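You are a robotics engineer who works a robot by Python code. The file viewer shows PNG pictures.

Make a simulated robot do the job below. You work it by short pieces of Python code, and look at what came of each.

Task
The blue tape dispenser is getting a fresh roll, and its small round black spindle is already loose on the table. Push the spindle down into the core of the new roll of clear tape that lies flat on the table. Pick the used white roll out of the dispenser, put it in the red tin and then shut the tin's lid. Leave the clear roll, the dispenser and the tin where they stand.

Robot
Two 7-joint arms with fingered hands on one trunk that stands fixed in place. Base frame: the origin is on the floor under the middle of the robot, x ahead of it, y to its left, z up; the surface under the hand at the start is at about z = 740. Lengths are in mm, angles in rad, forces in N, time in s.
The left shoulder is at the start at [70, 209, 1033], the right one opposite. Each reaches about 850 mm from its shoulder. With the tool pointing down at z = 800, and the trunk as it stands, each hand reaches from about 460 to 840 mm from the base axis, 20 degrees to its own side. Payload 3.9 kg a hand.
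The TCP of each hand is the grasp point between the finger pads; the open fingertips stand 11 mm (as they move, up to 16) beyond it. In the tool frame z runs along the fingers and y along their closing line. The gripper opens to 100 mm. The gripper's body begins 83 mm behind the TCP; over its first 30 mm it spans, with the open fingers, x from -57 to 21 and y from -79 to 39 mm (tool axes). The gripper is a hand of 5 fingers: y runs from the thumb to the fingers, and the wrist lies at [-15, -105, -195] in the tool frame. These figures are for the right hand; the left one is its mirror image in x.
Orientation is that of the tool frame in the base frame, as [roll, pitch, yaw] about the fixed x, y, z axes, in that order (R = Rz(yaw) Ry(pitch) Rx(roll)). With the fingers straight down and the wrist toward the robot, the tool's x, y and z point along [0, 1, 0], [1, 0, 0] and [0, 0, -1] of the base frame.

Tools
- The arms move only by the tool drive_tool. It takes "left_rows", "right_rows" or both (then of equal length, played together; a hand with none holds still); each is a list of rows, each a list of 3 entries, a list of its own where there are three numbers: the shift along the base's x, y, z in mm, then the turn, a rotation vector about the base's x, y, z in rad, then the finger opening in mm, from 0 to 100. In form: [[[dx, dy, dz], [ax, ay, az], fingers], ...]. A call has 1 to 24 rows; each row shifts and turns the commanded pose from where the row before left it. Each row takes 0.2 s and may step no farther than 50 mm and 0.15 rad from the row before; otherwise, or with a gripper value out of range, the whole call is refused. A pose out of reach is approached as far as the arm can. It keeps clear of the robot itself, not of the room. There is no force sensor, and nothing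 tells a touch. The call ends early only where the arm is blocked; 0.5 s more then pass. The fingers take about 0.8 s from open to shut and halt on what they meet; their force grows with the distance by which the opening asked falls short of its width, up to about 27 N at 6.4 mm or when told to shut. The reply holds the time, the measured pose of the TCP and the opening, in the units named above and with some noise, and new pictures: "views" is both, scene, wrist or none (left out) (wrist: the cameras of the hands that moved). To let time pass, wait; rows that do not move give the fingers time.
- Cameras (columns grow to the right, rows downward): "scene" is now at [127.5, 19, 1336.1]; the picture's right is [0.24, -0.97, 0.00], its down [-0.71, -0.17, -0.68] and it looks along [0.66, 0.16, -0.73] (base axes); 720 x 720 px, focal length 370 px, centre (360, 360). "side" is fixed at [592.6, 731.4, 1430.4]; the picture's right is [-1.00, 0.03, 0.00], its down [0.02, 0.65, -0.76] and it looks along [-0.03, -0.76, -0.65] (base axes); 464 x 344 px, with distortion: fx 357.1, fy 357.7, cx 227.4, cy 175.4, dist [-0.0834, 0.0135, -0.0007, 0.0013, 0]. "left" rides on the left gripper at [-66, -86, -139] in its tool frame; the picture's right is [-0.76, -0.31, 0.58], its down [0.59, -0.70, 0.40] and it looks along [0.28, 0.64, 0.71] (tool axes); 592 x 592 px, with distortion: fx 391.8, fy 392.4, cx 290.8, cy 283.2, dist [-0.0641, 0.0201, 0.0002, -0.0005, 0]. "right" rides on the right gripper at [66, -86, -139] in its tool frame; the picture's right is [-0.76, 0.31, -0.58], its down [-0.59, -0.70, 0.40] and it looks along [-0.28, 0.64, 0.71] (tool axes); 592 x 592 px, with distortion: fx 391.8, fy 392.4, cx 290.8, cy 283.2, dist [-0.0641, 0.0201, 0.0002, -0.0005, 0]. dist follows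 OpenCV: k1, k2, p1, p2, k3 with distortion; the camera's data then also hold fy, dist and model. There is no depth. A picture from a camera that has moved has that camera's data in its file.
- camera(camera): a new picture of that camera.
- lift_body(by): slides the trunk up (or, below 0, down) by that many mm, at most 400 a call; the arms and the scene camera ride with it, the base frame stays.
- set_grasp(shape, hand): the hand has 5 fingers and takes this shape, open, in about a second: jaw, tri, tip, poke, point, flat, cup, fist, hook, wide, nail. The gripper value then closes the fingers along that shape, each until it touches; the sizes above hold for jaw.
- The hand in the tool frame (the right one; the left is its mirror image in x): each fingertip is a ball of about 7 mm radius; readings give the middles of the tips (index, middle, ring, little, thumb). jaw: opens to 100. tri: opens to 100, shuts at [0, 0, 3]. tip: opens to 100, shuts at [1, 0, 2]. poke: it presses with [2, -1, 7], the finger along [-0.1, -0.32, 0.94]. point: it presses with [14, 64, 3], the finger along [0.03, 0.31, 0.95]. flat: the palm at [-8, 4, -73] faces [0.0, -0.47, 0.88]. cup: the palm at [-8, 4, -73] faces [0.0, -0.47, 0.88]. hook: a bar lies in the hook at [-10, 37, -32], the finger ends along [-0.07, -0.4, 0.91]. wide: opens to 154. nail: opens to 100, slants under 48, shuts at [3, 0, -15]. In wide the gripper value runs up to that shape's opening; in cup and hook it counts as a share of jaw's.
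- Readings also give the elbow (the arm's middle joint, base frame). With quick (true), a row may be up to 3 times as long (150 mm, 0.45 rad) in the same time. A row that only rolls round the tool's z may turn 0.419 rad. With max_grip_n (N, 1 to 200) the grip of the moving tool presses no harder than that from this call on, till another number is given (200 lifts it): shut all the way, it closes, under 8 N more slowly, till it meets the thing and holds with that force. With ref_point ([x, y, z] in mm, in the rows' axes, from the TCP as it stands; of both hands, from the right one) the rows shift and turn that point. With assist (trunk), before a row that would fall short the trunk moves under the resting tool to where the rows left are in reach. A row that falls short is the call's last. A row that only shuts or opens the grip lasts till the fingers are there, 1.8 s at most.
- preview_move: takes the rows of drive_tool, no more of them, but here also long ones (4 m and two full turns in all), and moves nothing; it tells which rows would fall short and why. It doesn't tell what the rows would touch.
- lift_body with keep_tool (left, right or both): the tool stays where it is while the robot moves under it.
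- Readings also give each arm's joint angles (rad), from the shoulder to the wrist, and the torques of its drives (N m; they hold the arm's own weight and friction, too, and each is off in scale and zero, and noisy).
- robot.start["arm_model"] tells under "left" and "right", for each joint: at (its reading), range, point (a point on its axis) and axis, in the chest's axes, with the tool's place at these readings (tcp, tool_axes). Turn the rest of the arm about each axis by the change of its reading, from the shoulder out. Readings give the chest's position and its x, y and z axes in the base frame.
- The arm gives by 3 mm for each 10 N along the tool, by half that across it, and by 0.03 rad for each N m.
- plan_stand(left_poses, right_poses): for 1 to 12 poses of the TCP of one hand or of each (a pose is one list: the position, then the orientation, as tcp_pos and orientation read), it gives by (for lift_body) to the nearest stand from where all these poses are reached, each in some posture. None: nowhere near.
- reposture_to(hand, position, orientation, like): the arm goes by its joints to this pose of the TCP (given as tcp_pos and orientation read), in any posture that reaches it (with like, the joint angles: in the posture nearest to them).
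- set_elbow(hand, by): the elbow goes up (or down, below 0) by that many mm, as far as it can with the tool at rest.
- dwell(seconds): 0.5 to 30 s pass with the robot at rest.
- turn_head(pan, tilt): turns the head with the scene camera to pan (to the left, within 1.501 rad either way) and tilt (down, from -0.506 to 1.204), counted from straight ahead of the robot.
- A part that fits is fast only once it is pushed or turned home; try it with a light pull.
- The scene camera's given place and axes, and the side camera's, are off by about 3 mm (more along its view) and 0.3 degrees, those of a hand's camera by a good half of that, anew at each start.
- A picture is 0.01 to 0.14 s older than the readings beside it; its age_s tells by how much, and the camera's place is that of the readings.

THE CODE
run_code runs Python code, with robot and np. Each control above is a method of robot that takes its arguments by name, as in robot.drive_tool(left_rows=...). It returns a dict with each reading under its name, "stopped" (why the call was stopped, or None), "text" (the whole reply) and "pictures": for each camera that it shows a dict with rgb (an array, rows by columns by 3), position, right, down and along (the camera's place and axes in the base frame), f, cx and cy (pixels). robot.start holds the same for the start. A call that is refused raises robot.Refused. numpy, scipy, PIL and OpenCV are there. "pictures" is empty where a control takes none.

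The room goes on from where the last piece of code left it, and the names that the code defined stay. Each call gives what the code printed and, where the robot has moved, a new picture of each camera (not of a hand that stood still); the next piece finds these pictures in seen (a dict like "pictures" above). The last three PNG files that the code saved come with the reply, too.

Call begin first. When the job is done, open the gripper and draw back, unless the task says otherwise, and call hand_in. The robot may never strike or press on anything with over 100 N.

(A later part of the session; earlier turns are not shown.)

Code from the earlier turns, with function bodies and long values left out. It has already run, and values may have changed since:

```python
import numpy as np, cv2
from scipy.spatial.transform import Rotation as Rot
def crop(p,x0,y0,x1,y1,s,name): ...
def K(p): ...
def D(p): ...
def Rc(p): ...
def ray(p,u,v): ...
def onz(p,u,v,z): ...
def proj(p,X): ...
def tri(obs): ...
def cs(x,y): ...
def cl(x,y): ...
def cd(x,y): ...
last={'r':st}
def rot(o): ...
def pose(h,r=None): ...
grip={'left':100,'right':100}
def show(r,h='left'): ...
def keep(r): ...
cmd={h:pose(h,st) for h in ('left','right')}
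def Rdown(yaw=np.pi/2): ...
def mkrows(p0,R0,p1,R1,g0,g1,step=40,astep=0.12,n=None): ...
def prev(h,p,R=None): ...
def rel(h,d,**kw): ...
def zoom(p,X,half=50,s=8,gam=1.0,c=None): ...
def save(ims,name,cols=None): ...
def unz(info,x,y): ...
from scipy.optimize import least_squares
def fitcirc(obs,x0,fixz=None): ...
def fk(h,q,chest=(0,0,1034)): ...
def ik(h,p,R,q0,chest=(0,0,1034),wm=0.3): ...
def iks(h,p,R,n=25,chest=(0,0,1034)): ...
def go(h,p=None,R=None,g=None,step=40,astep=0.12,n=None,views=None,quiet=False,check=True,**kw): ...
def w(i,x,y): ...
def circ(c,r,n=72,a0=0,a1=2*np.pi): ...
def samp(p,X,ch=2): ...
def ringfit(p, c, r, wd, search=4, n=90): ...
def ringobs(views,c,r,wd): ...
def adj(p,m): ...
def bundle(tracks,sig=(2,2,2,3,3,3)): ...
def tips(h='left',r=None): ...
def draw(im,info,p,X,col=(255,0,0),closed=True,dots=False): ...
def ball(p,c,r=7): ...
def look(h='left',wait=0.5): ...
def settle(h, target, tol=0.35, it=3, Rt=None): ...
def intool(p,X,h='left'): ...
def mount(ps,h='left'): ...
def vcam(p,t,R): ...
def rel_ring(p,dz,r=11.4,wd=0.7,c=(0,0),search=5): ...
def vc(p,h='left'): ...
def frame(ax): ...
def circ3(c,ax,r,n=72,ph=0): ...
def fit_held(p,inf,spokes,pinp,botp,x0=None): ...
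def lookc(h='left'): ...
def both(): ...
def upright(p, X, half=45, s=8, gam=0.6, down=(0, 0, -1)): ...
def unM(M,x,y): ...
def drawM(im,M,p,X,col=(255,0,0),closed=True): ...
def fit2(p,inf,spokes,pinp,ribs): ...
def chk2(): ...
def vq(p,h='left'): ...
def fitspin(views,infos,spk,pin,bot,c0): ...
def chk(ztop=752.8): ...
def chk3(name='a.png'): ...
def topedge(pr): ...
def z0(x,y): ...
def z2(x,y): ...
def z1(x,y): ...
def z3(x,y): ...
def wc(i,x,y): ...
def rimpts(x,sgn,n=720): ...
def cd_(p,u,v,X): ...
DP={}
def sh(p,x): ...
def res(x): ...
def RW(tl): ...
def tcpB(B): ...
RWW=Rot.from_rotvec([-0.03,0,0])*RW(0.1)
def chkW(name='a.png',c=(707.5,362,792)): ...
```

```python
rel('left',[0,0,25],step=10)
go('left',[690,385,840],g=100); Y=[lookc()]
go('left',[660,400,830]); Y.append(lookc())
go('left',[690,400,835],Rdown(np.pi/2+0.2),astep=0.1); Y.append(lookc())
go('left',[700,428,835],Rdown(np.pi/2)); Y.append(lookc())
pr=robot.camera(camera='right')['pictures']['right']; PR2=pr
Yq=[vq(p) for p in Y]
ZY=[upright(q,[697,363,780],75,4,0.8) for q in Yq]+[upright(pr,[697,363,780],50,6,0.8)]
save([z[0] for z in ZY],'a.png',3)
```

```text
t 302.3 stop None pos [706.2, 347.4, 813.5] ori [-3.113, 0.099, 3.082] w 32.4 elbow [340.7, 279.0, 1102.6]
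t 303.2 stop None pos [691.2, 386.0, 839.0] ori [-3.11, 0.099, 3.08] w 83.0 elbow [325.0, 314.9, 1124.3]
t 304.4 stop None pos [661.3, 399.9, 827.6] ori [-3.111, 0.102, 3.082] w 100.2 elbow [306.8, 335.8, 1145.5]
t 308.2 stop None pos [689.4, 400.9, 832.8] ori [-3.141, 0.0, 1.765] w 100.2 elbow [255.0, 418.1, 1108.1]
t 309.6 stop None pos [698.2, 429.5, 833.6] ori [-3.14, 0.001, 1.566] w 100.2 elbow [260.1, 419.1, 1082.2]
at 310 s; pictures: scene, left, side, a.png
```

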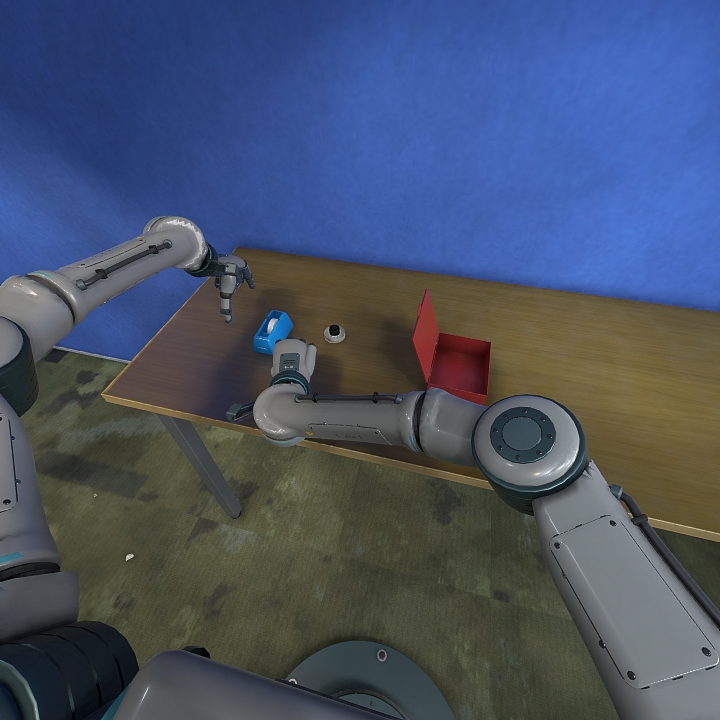

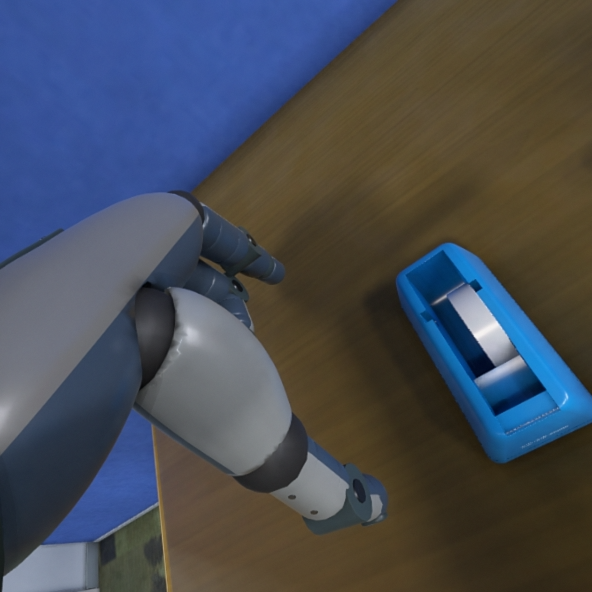

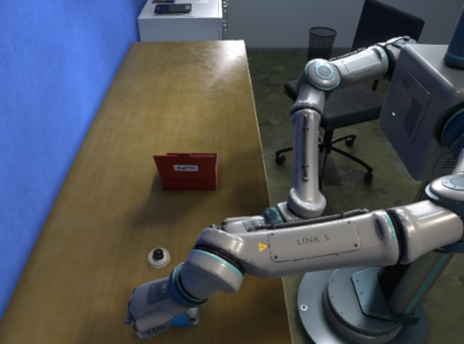

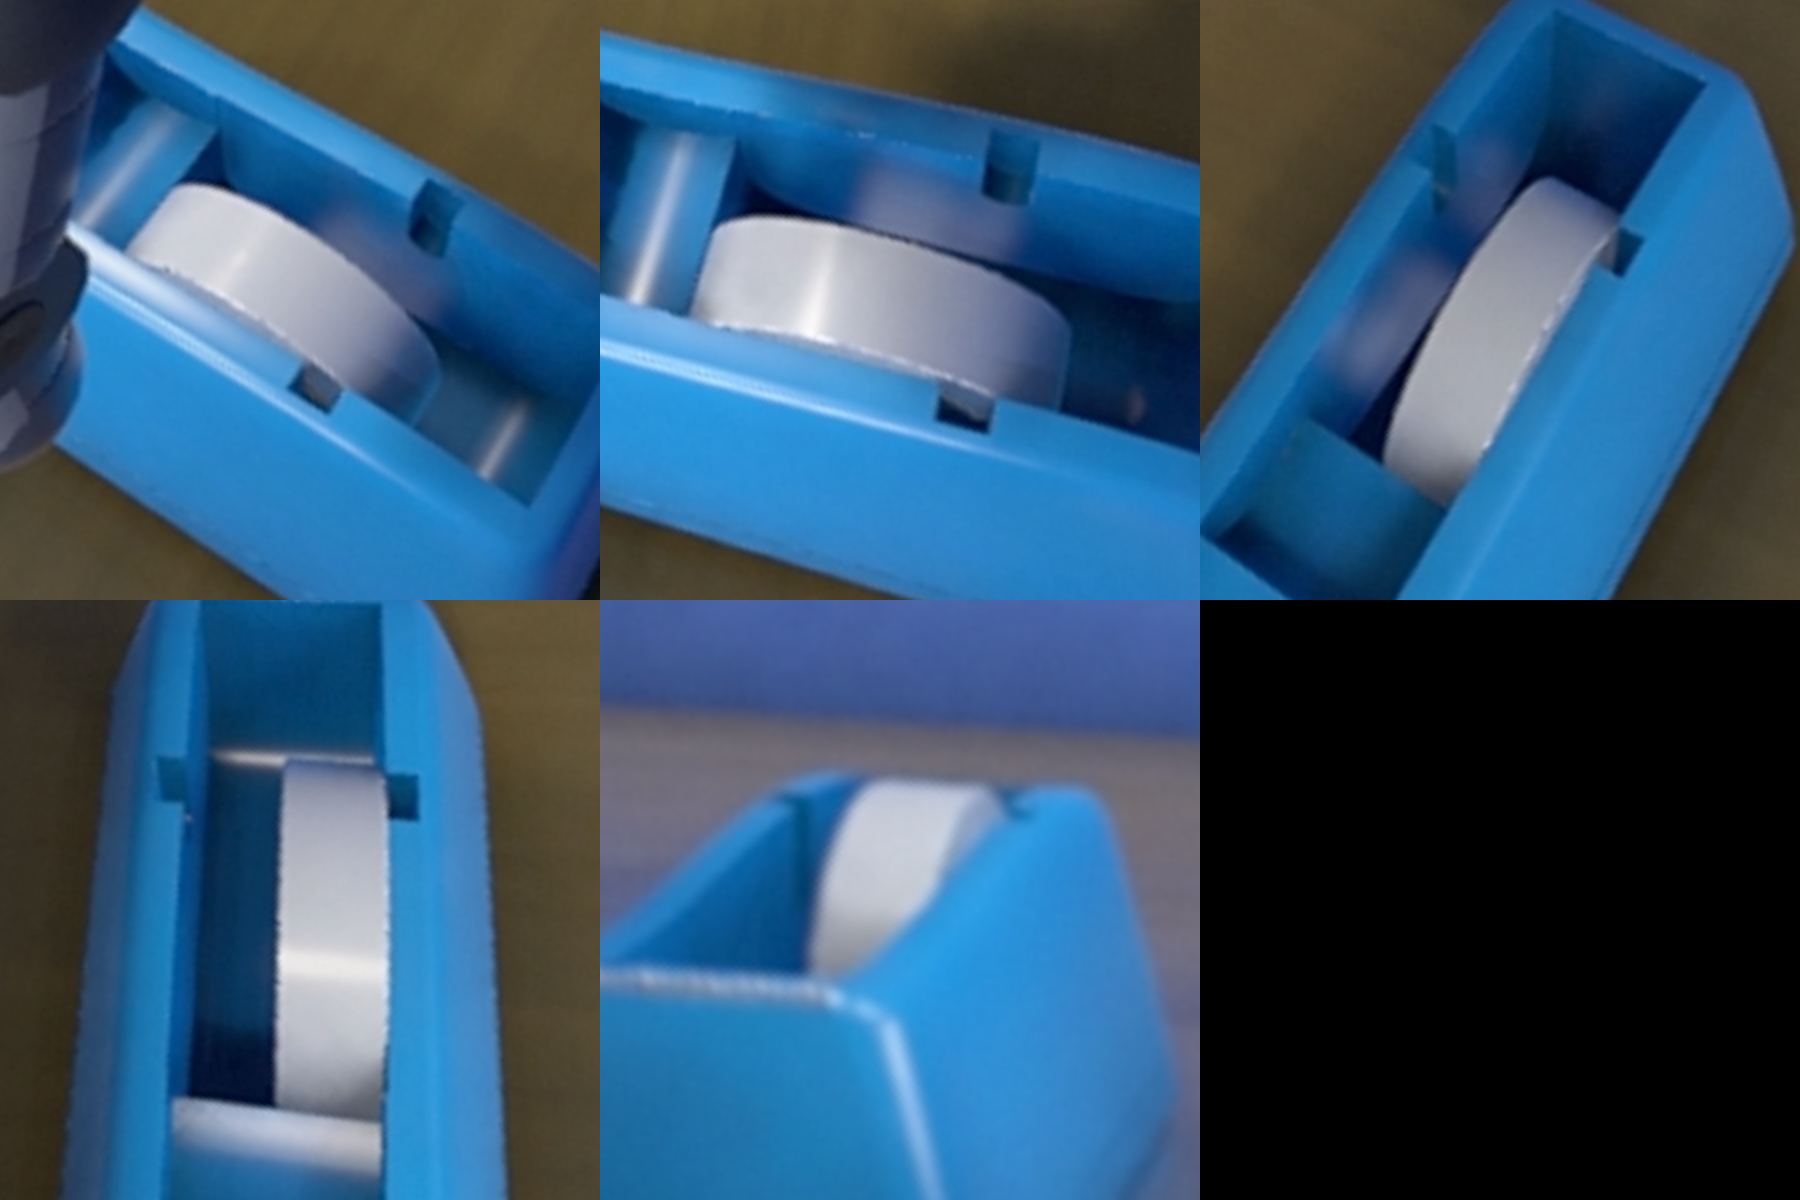

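```python
YV=Yq+[PR2]
def y_(i,x,y): return (i,*unM(ZY[i][1],x-600*(i%3),y-600*(i//3)))
anch={'notch L outer near':[y_(0,430,178),y_(1,990,129),y_(2,1421,162),y_(3,159,798)],
'notch L outer far':[y_(0,463,204),y_(1,1040,141),y_(2,1435,124),y_(3,157,757)],
'notch R outer near':[y_(0,288,385),y_(1,936,420),y_(2,1624,277),y_(3,419,822),y_(4,1020,819)],
'notch R outer far':[y_(0,328,413),y_(1,990,434),y_(2,1644,240),y_(3,418,776),y_(4,1034,812)],
'pocket far R':[y_(0,529,505),y_(2,1706,83)],'pocket far L':[y_(2,1556,10)]}
nearY=[y_(0,165,270),y_(0,240,318),y_(0,310,358),y_(1,760,328),y_(1,850,343),y_(1,930,372),y_(2,1600,255),y_(2,1548,320),y_(2,1490,435),y_(3,387,820),y_(3,389,950),y_(3,386,1080),y_(4,955,825),y_(4,940,875)]
farY=[y_(0,190,183),y_(0,260,203),y_(0,340,255),y_(0,410,325),y_(1,740,216),y_(1,850,222),y_(1,960,253),y_(1,1040,300),y_(2,1535,183),y_(2,1480,245),y_(2,1425,350),y_(2,1390,430),y_(3,284,790),y_(3,277,930),y_(3,274,1070),y_(4,812,950),y_(4,822,865),y_(4,850,800)]
ext=[y_(1,1070,340)]
def shy(i,x):
    q=dict(YV[i]);q['position']=q['position']+x[7+3*i:10+3*i];return q
def res(x):
    o=[cd_(shy(i,x),u,v,rimpts(x,-1,300)) for i,u,v in nearY]+[cd_(shy(i,x),u,v,rimpts(x,1,300)) for i,u,v in farY+ext]+[x[6]*30,(x[3]-22.2)*2,(x[4]-5.87)*5]
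    M=ZY[4][1];U=proj(shy(4,x),(rimpts(x,1,300)+rimpts(x,-1,300))/2)@M[:,:2].T+M[:,2];o.append((U[:,1].min()-182)/6*2)
    for k in anch:
        for i,u,v in anch[k]: o+=list(proj(shy(i,x),DP[k])[0]-[u,v])
    return np.r_[o,x[7:]/2*0.4]
s=least_squares(res,np.r_[696,360,771,22,5.9,-0.06,0,np.zeros(15)],max_nfev=30);x=s.x;WR2=x[:7];print(WR2,'top',x[2]+x[3],np.std(s.fun));print(x[7:].reshape(-1,3))
# rim height profile: inner edge of the +y wall seen in views 0,1 cut with the wall plane
nrm=np.array([np.sin(0.055),np.cos(0.055),0]); c0=(DP['pocket far L']+DP['pocket far R'])/2
def onplane(i,u,v,off):
    o,d=ray(shy(i,x),u,v);return o+d*(((c0-o)@nrm+off)/(d@nrm))
print([onplane(*y_(1,*a),11.8) for a in [(620,88),(700,106),(780,122),(860,133),(950,153),(1100,192),(1180,218)]])
print([onplane(*y_(1,*a),-11.8) for a in [(610,296),(690,318),(780,345),(930,380),(1020,403),(1180,447)]])
print('hump',[onplane(*y_(1,*a),11.8) for a in [(735,138),(690,132),(640,128)]])
ims=[]
for i,(im,M) in enumerate(ZY):
    q=shy(i,x);im=im.copy();drawM(im,M,q,rimpts(WR2,-1),closed=False);drawM(im,M,q,rimpts(WR2,1),(0,255,0),closed=False);ims.append(im)
save(ims,'a.png',3)
```

```text
[695.27 359.82 771.34  22.15   6.09  -0.06  -0.01] top 793.4901583933771 0.5505773417576961
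[[ 0.7  -0.78  0.17]
 [ 0.54 -0.15 -0.71]
 [-1.31  0.03  2.68]
 [-0.76  0.87  0.9 ]
 [-0.43 -0.03 -0.44]]
[array([658.61, 380.1 , 779.96]), array([669.36, 379.51, 781.28]), array([679.8 , 378.93, 783.23]), array([689.89, 378.38, 786.84]), array([700.73, 377.78, 787.97]), array([718.29, 376.81, 787.63]), array([727.71, 376.29, 785.56])]
[array([664.63, 356.13, 780.58]), array([674.52, 355.59, 781.49]), array([685.2 , 355.  , 781.12]), array([702.47, 354.05, 785.32]), array([712.31, 353.51, 786.51]), array([729.34, 352.57, 786.7 ])]
hump [array([673.13, 379.3 , 772.29]), array([666.78, 379.65, 769.75]), array([659.32, 380.06, 765.63])]
at 310 s; pictures: a.png
```

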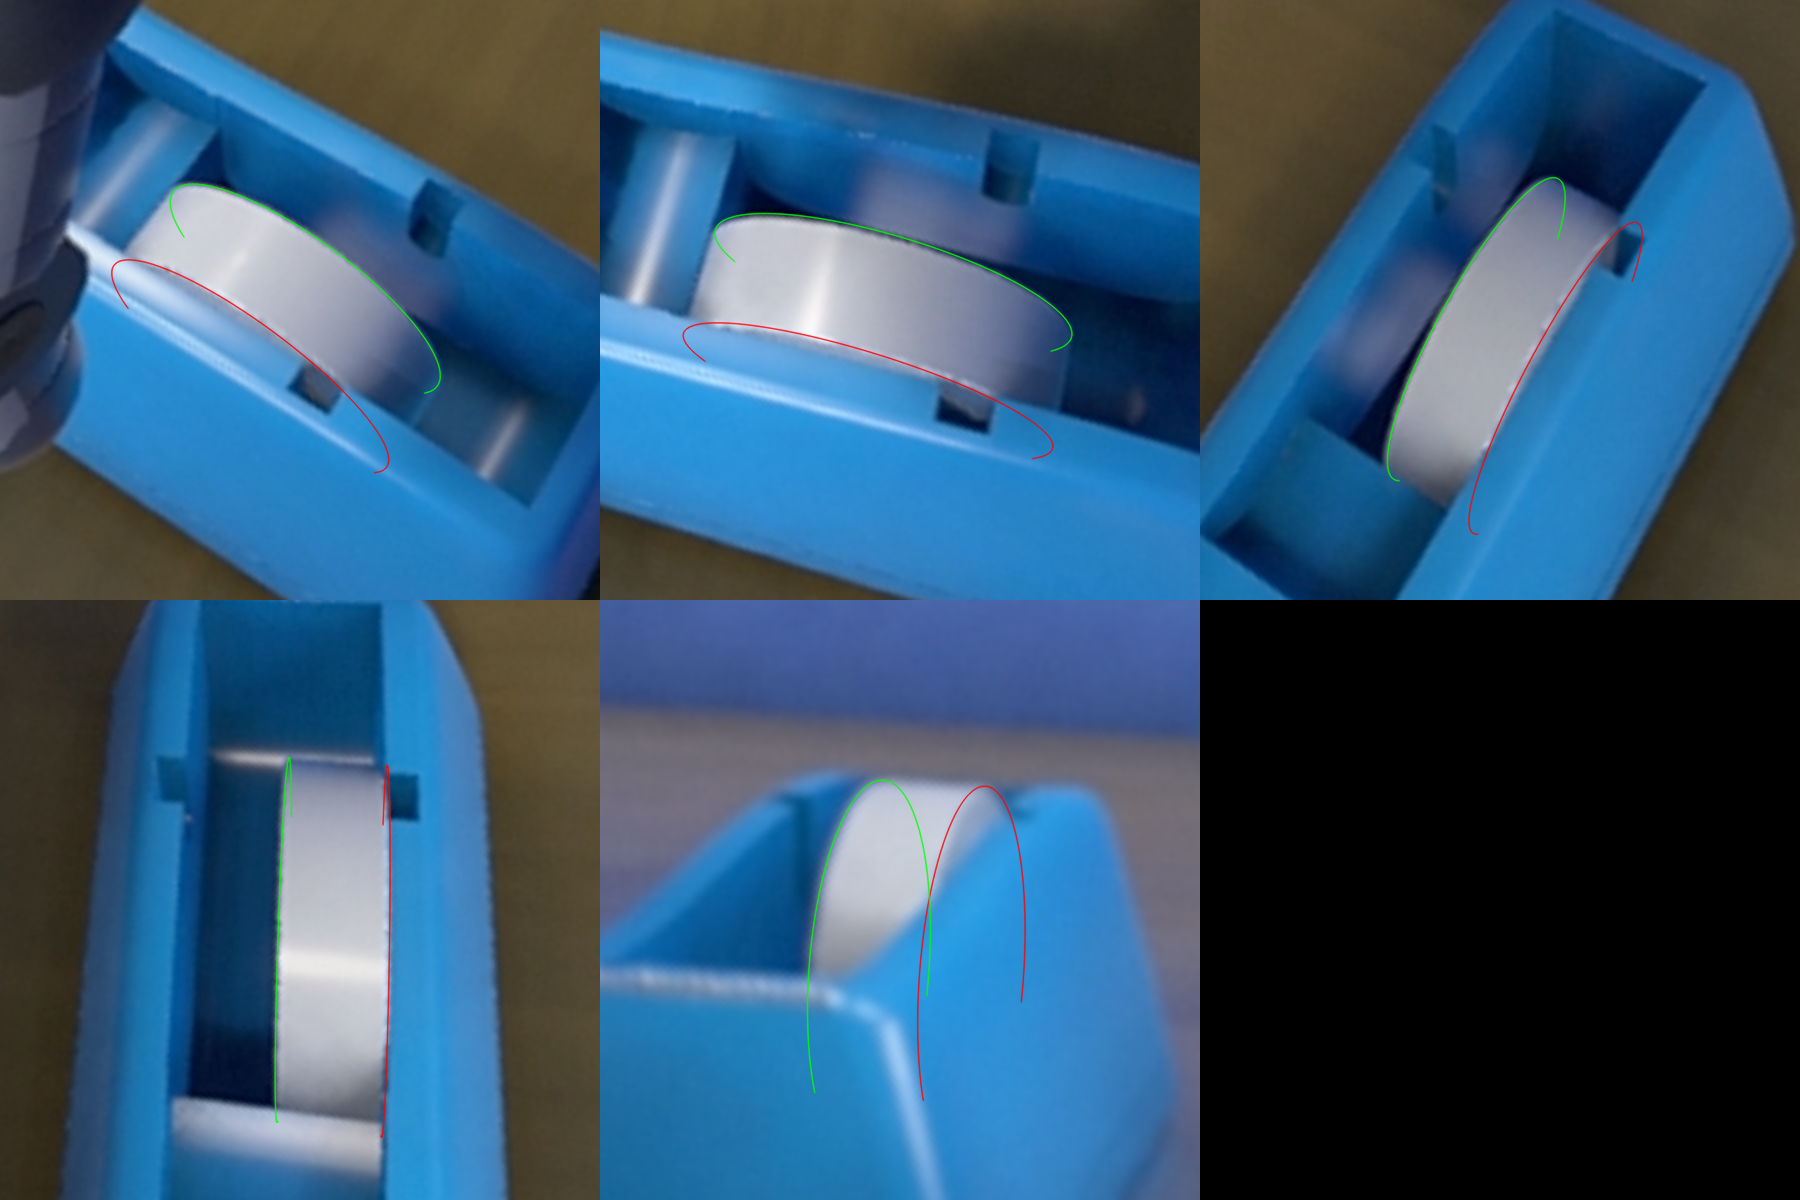

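```python
r=keep(robot.set_grasp(shape='tip',hand='left')); grip['left']=100
RD=Rot.from_euler('z',-0.05)*Rot.from_euler('y',0.15)*Rdown(); RWW=RD
bt=np.array([-0.5,-0.6,3.4]); BG=np.array([694.6,363.3,777.3])
go('left',tcpB(BG+[3,0,55]),RD,g=54,step=20); keep(robot.dwell(seconds=0.8)); go('left',g=48,n=1); keep(robot.dwell(seconds=0.8))
go('left',tcpB(BG+[1,0,24]),step=8)
def chkD(name='a.png',c=(695,363,788)):
    pl,pr=both(); q=vq(pl)
    a,M=upright(q,c,80,5,0.7); b,M2=upright(pr,c,50,8,0.8)
    drawM(a,M,q,rimpts(WR2,1),(0,255,0),closed=False)
    drawM(a,M,q,[DP[k] for k in ['ledge L','notch L outer near','notch L outer far','pocket far L','pocket far R','notch R outer far','notch R outer near','ledge R']],(255,255,0))
    print(last['r']['left_width'],last['r']['left_fingertips'][::4],'tips',tips()[[0,4]].ravel(),last['r']['left_joint torques'],cmd['left'][0])
    save([a,b],name); return pl,pr
pl,pr=chkD()
```

```text
t 312.3 stop None pos [698.5, 364.1, 834.1] ori [-2.989, 0.003, 1.52] w 58.4 elbow [291.3, 382.6, 1092.6]
t 313.8 stop None pos [698.7, 364.1, 834.2] ori [-2.989, 0.005, 1.52] w 47.4 elbow [291.3, 382.6, 1092.6]
t 315.8 stop None pos [698.1, 364.2, 802.3] ori [-2.989, 0.005, 1.52] w 47.5 elbow [292.3, 389.8, 1077.3]
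47.5 [[-0.2, 30.9, 3.9], [0.3, -32.0, 2.8]] tips [728.   362.14 794.05 666.1  365.84 804.7 ] [17.51, -3.0, 6.3, -3.76, 0.02, 0.51, -0.08] [696.72 363.74 804.57]
at 316 s; pictures: scene, left, side, a.png
```

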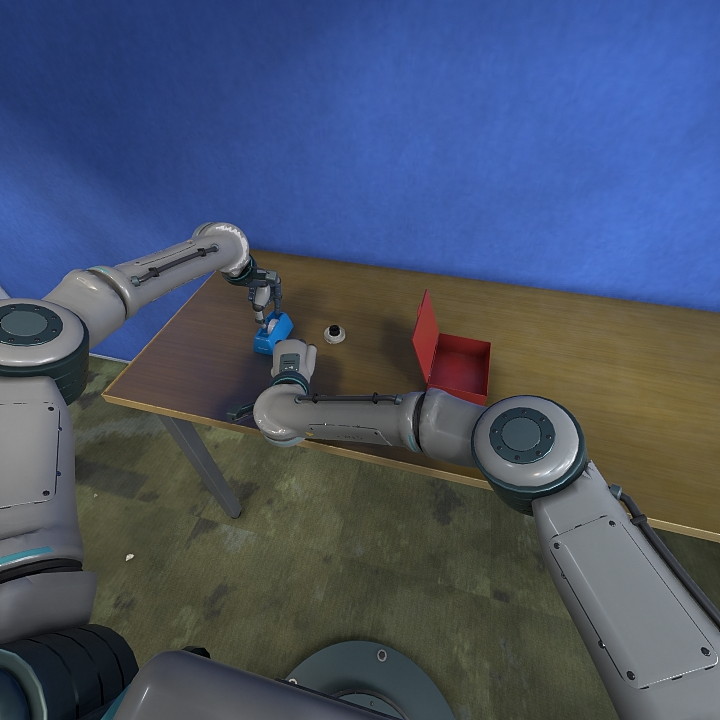

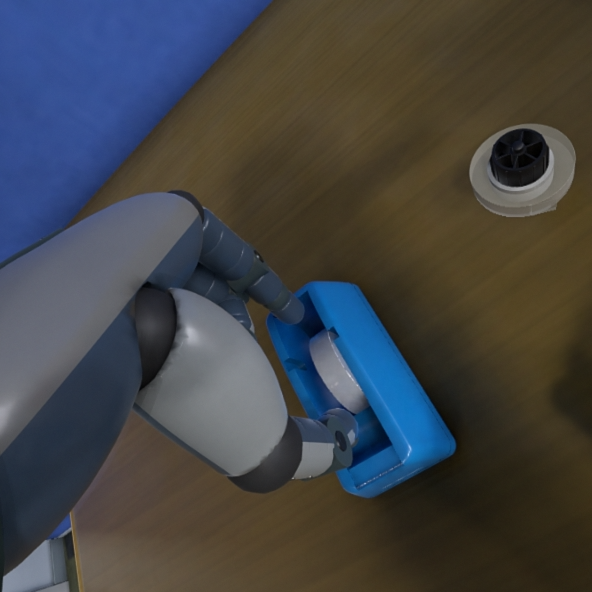

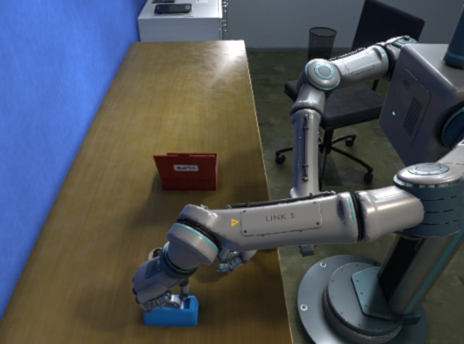

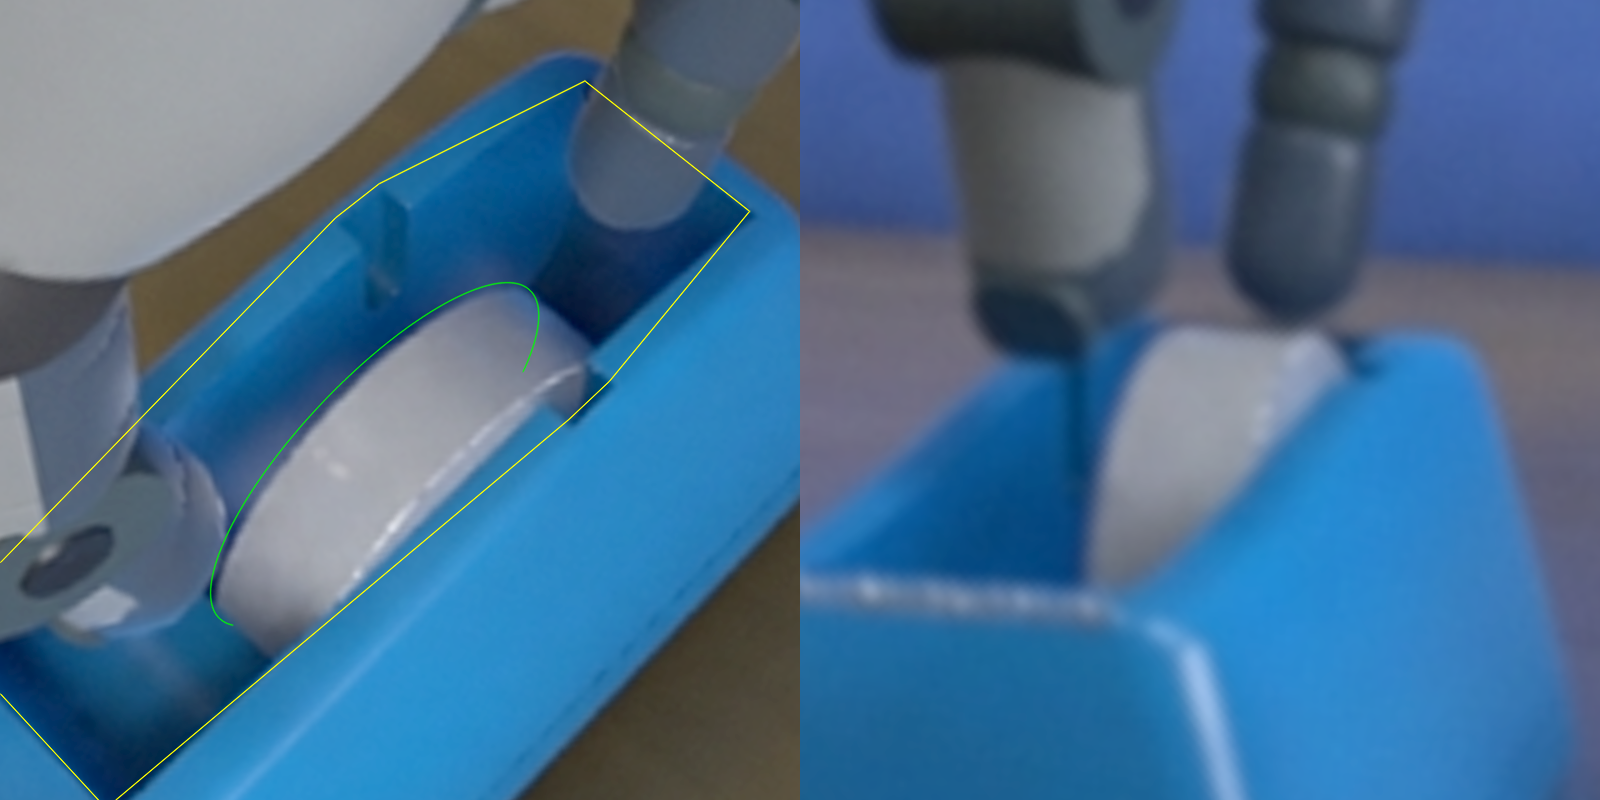

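```python
import inspect
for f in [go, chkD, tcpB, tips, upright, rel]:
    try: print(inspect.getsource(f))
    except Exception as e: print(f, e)
print(cmd, grip, BG, bt)
chkD('d0')
```

```text
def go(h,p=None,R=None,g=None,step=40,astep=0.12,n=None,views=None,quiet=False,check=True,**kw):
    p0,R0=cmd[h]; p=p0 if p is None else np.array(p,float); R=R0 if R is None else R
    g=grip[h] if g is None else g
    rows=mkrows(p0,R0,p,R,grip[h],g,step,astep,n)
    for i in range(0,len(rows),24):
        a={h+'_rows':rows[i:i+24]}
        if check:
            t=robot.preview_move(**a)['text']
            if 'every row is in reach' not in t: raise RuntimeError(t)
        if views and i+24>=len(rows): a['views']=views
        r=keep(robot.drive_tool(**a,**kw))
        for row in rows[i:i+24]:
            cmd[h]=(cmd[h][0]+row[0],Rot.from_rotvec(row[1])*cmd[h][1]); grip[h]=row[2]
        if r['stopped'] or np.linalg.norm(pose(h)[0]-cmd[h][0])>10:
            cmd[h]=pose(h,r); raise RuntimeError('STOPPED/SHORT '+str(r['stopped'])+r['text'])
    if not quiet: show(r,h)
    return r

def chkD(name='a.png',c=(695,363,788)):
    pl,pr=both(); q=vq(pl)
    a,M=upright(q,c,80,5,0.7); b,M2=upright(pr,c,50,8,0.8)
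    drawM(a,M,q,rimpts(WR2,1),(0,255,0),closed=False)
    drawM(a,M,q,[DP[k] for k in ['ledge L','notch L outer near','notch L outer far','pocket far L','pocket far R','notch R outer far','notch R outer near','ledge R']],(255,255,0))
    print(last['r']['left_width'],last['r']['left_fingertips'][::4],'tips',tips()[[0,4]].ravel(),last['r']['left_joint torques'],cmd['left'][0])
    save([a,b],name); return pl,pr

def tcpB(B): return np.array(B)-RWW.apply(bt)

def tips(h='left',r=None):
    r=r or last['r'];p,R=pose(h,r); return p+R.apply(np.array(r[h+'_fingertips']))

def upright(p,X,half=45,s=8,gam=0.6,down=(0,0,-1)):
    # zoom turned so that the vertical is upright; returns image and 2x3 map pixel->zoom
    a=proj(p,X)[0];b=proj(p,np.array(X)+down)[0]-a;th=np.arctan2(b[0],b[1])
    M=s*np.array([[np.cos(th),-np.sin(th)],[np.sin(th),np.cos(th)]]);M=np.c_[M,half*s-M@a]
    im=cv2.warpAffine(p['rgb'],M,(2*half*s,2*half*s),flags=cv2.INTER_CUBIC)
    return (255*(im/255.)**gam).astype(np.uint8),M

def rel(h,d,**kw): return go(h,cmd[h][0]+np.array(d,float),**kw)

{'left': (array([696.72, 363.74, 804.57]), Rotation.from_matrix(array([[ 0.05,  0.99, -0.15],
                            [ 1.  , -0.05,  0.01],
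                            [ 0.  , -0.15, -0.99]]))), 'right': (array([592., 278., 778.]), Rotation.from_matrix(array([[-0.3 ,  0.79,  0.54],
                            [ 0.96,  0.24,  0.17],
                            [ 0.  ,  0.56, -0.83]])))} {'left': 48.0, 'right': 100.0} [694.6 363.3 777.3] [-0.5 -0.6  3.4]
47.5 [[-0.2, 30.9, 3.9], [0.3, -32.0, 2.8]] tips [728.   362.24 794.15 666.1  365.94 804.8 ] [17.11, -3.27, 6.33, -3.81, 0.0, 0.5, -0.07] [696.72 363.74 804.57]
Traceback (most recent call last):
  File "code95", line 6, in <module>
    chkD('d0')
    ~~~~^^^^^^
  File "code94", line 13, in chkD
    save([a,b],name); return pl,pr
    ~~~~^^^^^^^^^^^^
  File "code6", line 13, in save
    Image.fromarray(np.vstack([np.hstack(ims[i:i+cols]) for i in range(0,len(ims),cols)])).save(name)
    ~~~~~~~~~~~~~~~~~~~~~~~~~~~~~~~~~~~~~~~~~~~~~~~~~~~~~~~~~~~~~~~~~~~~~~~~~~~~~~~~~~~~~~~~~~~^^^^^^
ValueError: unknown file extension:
at 317 s; pictures: scene, side
```

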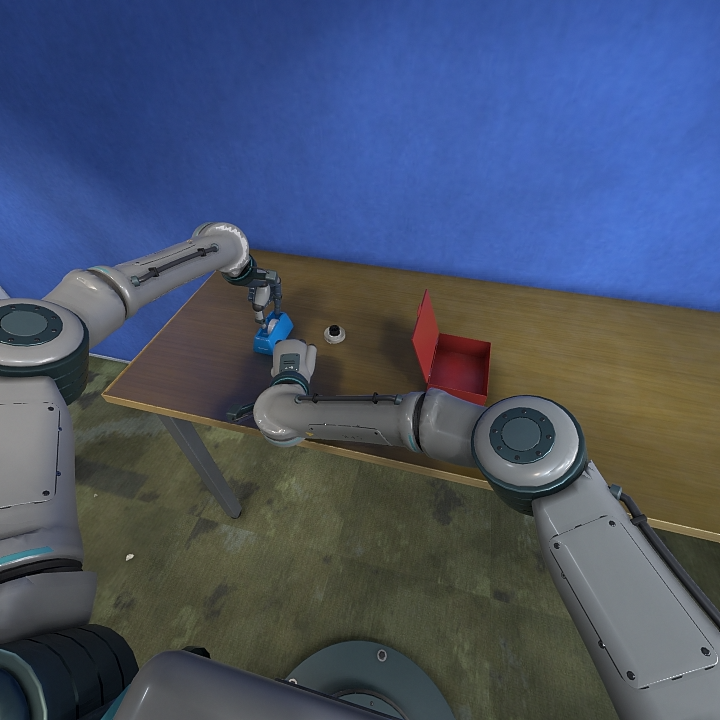

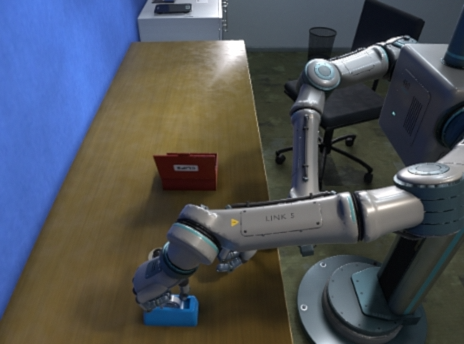

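```python
go('left',tcpB(BG+[0.5,-0.3,14]),step=5,quiet=True)
pl,pr=chkD('a.png')
```

```text
47.5 [[-0.2, 30.9, 3.9], [0.3, -32.0, 2.8]] tips [725.9  362.94 784.35 664.   366.64 795.  ] [17.34, -2.99, 6.34, -3.68, 0.0, 0.51, -0.07] [696.22 363.44 794.57]
at 318 s; pictures: scene, left, side, a.png
```

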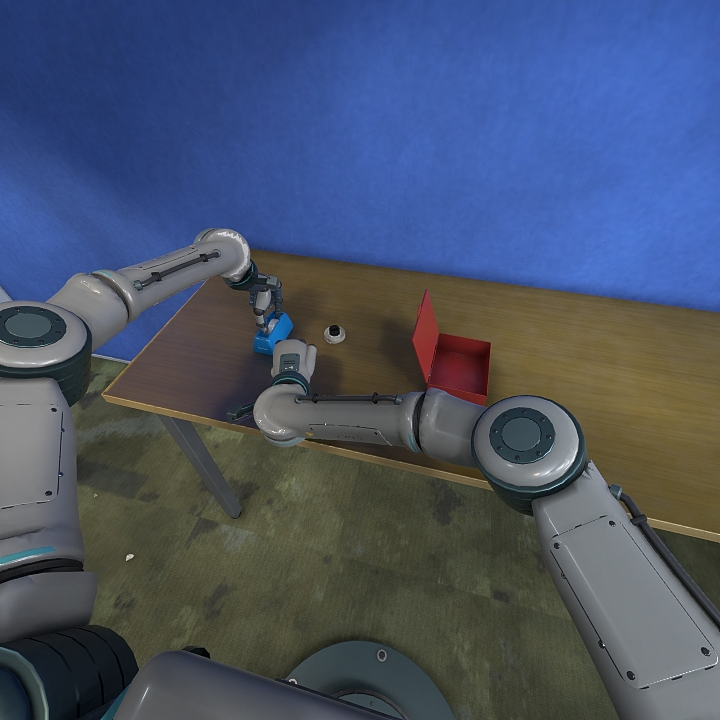

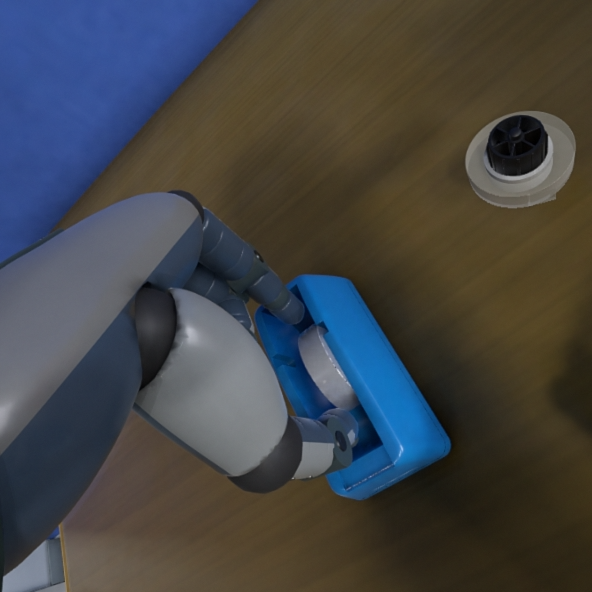

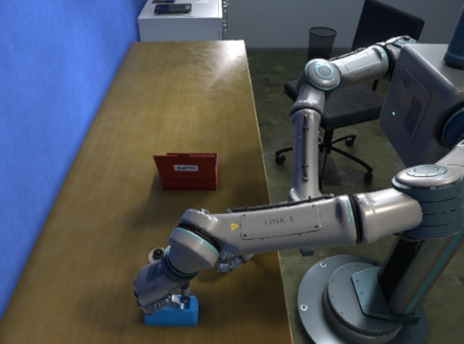

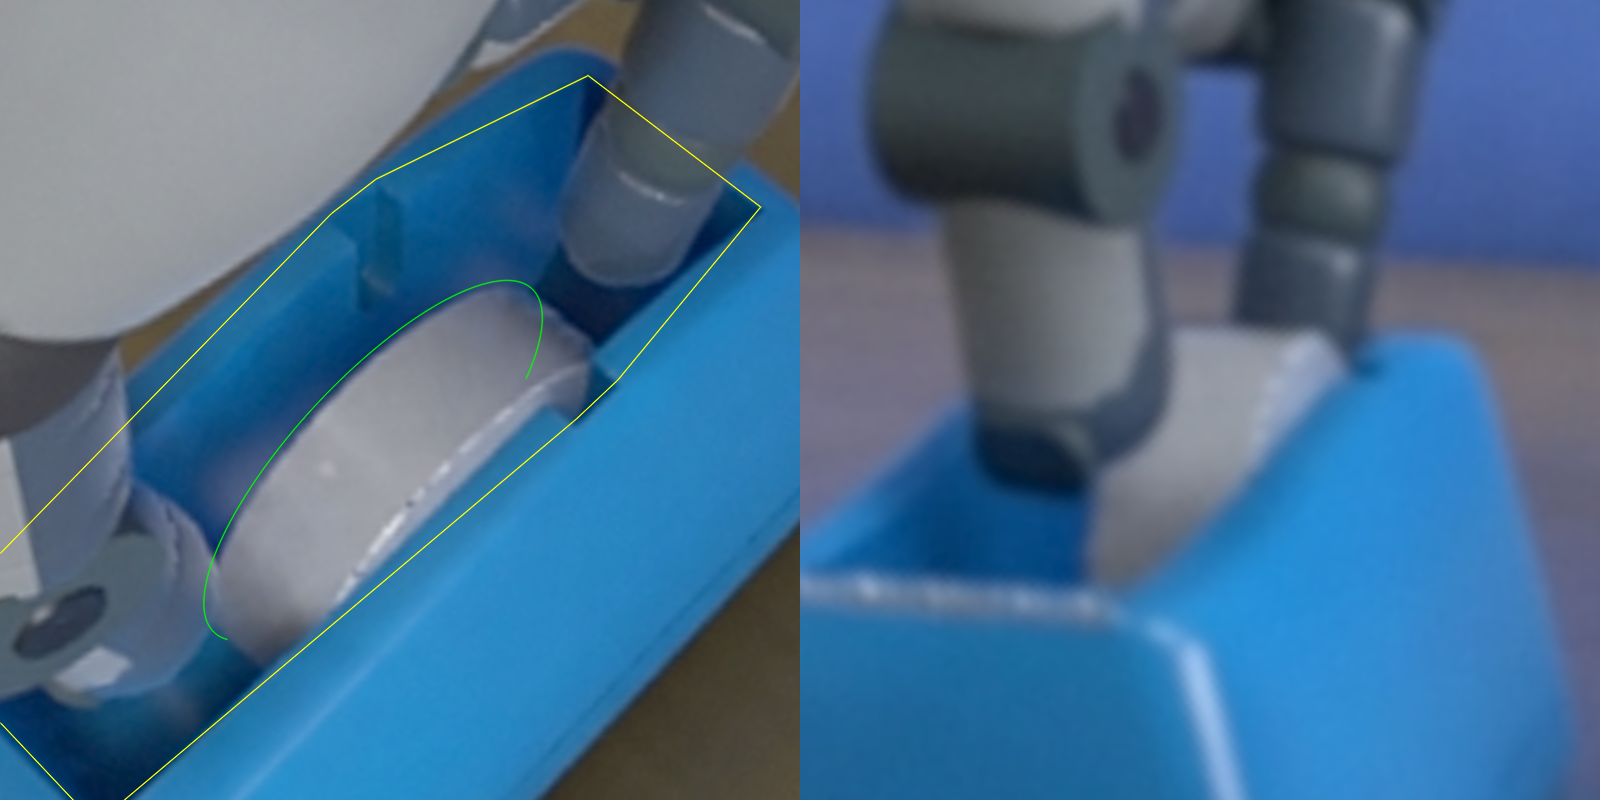

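```python
go('left',tcpB(BG+[0.5,-1.3,8]),step=3,quiet=True)
pl,pr=chkD('a.png')
```

```text
47.5 [[-0.2, 30.9, 3.9], [0.3, -32.0, 2.8]] tips [726.4  360.54 778.15 664.5  364.24 788.8 ] [17.3, -3.52, 6.27, -3.76, 0.0, 0.52, -0.08] [696.22 362.44 788.57]
at 320 s; pictures: scene, left, side, a.png
```

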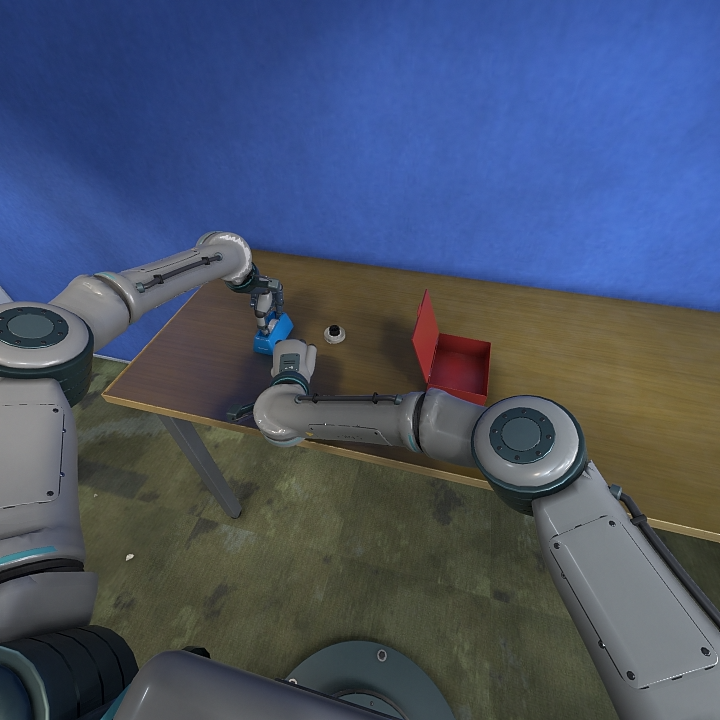

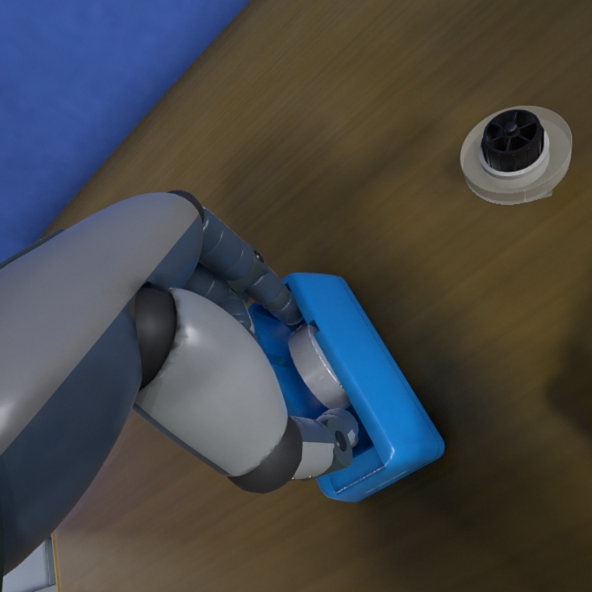

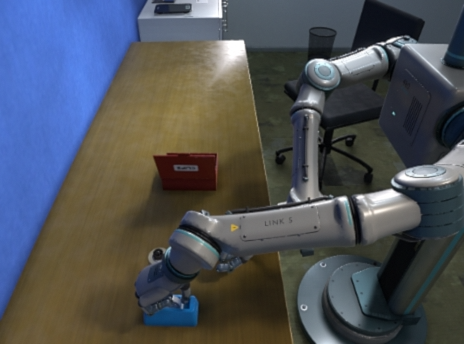

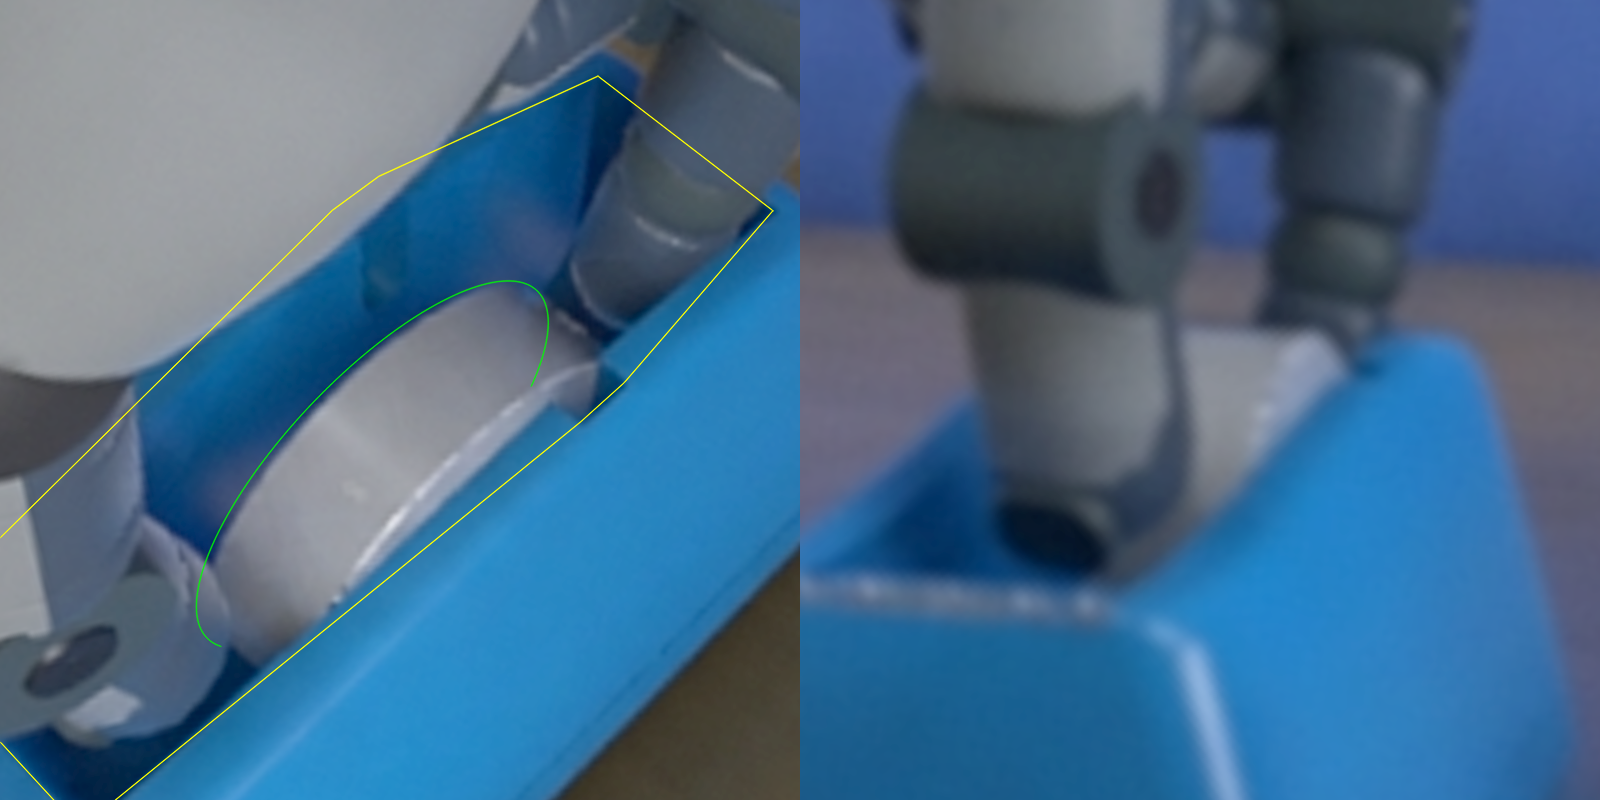

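```python
for dz in [6,4,2]:
    r=go('left',tcpB(BG+[0.5,-1.3,dz]),step=3,quiet=True)
    r=keep(robot.dwell(seconds=0.5))
    print(dz,r['left_joint torques'],r['left_width'],pose('left')[0])
    if r['left_joint torques'][0]<16.2: break
pl,pr=chkD('a.png')
```

```text
6 [17.36, -3.33, 6.26, -3.67, 0.04, 0.49, -0.08] 47.5 [696.1 362.  786.3]
4 [17.01, -3.22, 6.26, -3.21, 0.1, 0.54, -0.07] 47.5 [696.8 363.7 782.6]
2 [17.34, -4.33, 6.62, -3.41, 0.11, 0.79, -0.05] 48.2 [695.8 363.4 780.4]
48.6 [[-0.5, 31.2, 3.7], [0.3, -32.0, 2.8]] tips [726.11 361.19 772.13 663.9  365.27 782.56] [17.11, -4.33, 6.55, -3.68, 0.13, 0.78, -0.06] [696.22 362.44 782.57]
at 324 s; pictures: scene, left, side, a.png
```

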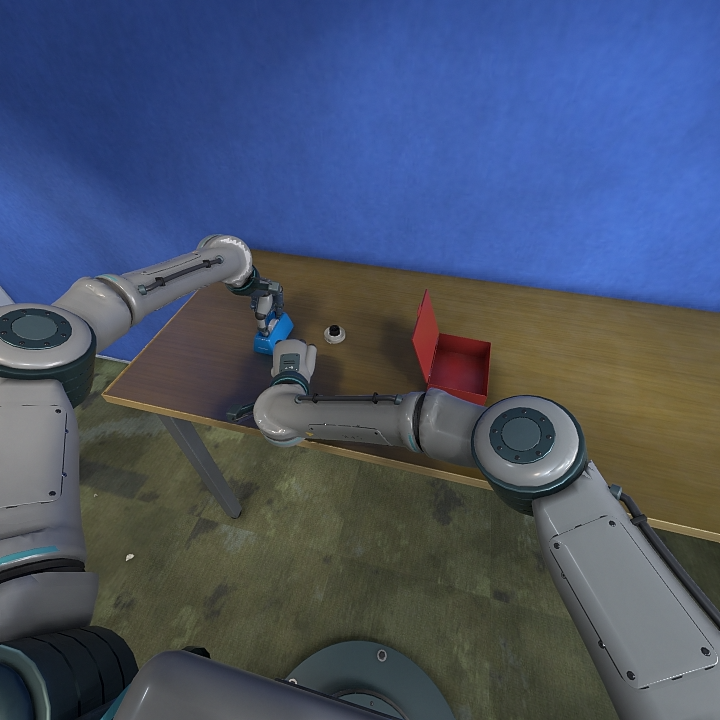

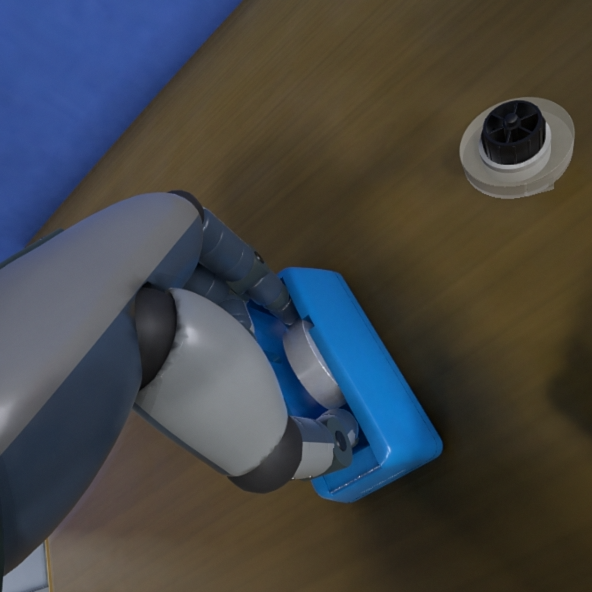

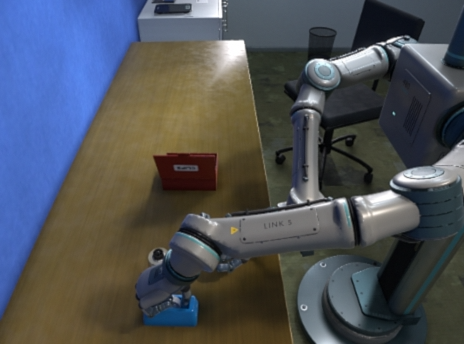

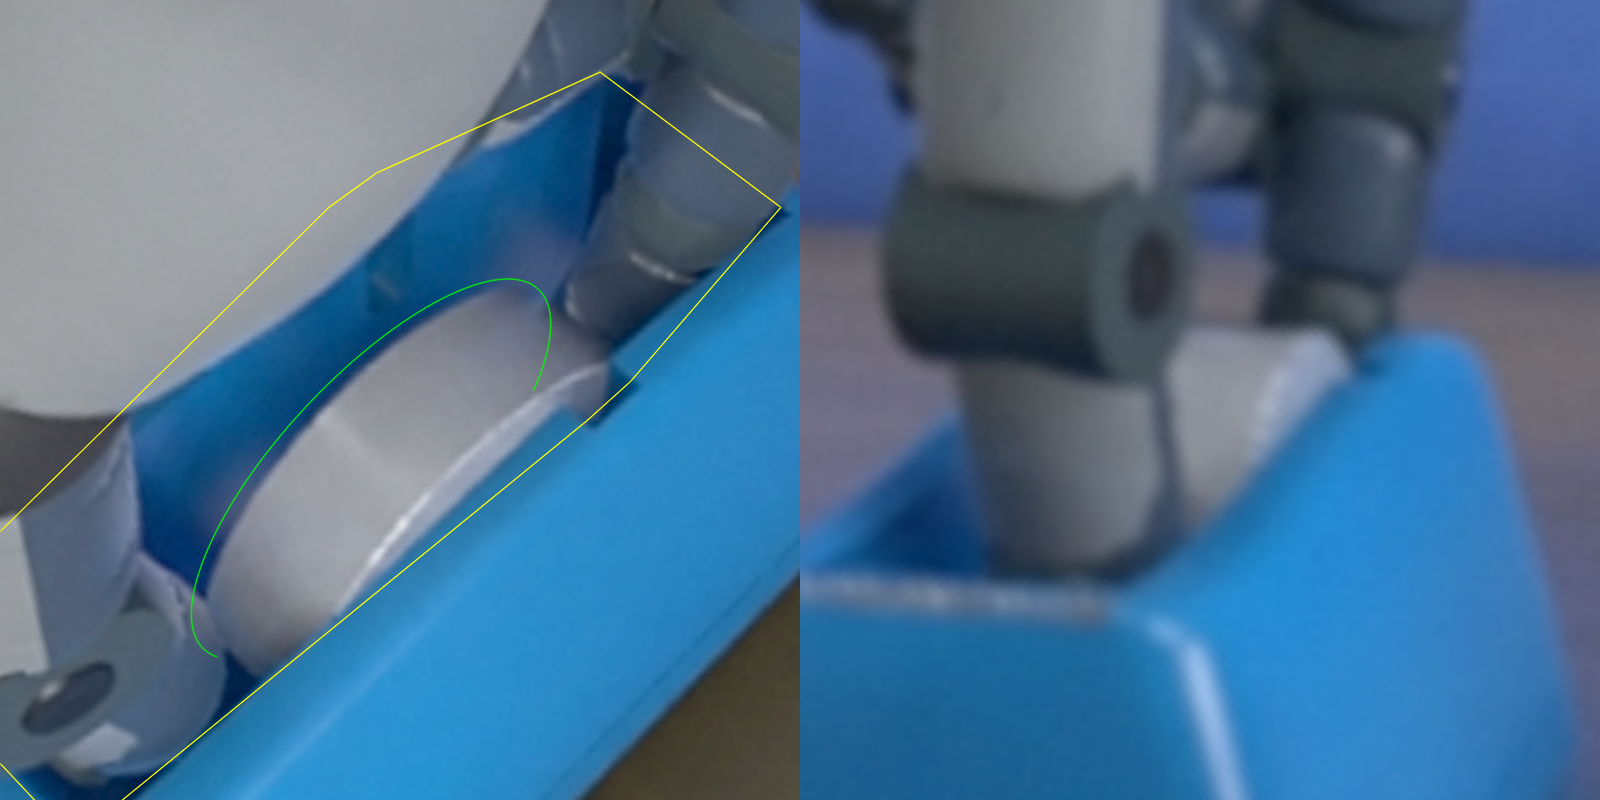

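```python
r=keep(robot.dwell(seconds=0.5)); print(r['left_fingertips']); print(tips()); print(r['left_joint torques'], r['left_width'])
pl,pr=both()
a,M=upright(pr,(705,365,795),110,4,0.7); b,M=upright(vq(pl),(720,370,790),110,4,0.7); save([a,b],'a.png')
```

```text
[[-0.5, 31.2, 3.7], [8.1, -12.6, -31.7], [24.7, -16.8, -40.6], [34.5, -15.9, -48.6], [0.3, -32.0, 2.8]]
[[726.11 361.19 772.13]
 [688.67 371.95 813.7 ]
 [686.73 388.72 823.05]
 [689.33 398.44 830.77]
 [663.9  365.27 782.56]]
[17.31, -4.13, 6.54, -3.53, 0.13, 0.79, -0.07] 48.6
at 325 s; pictures: scene, side, a.png
```

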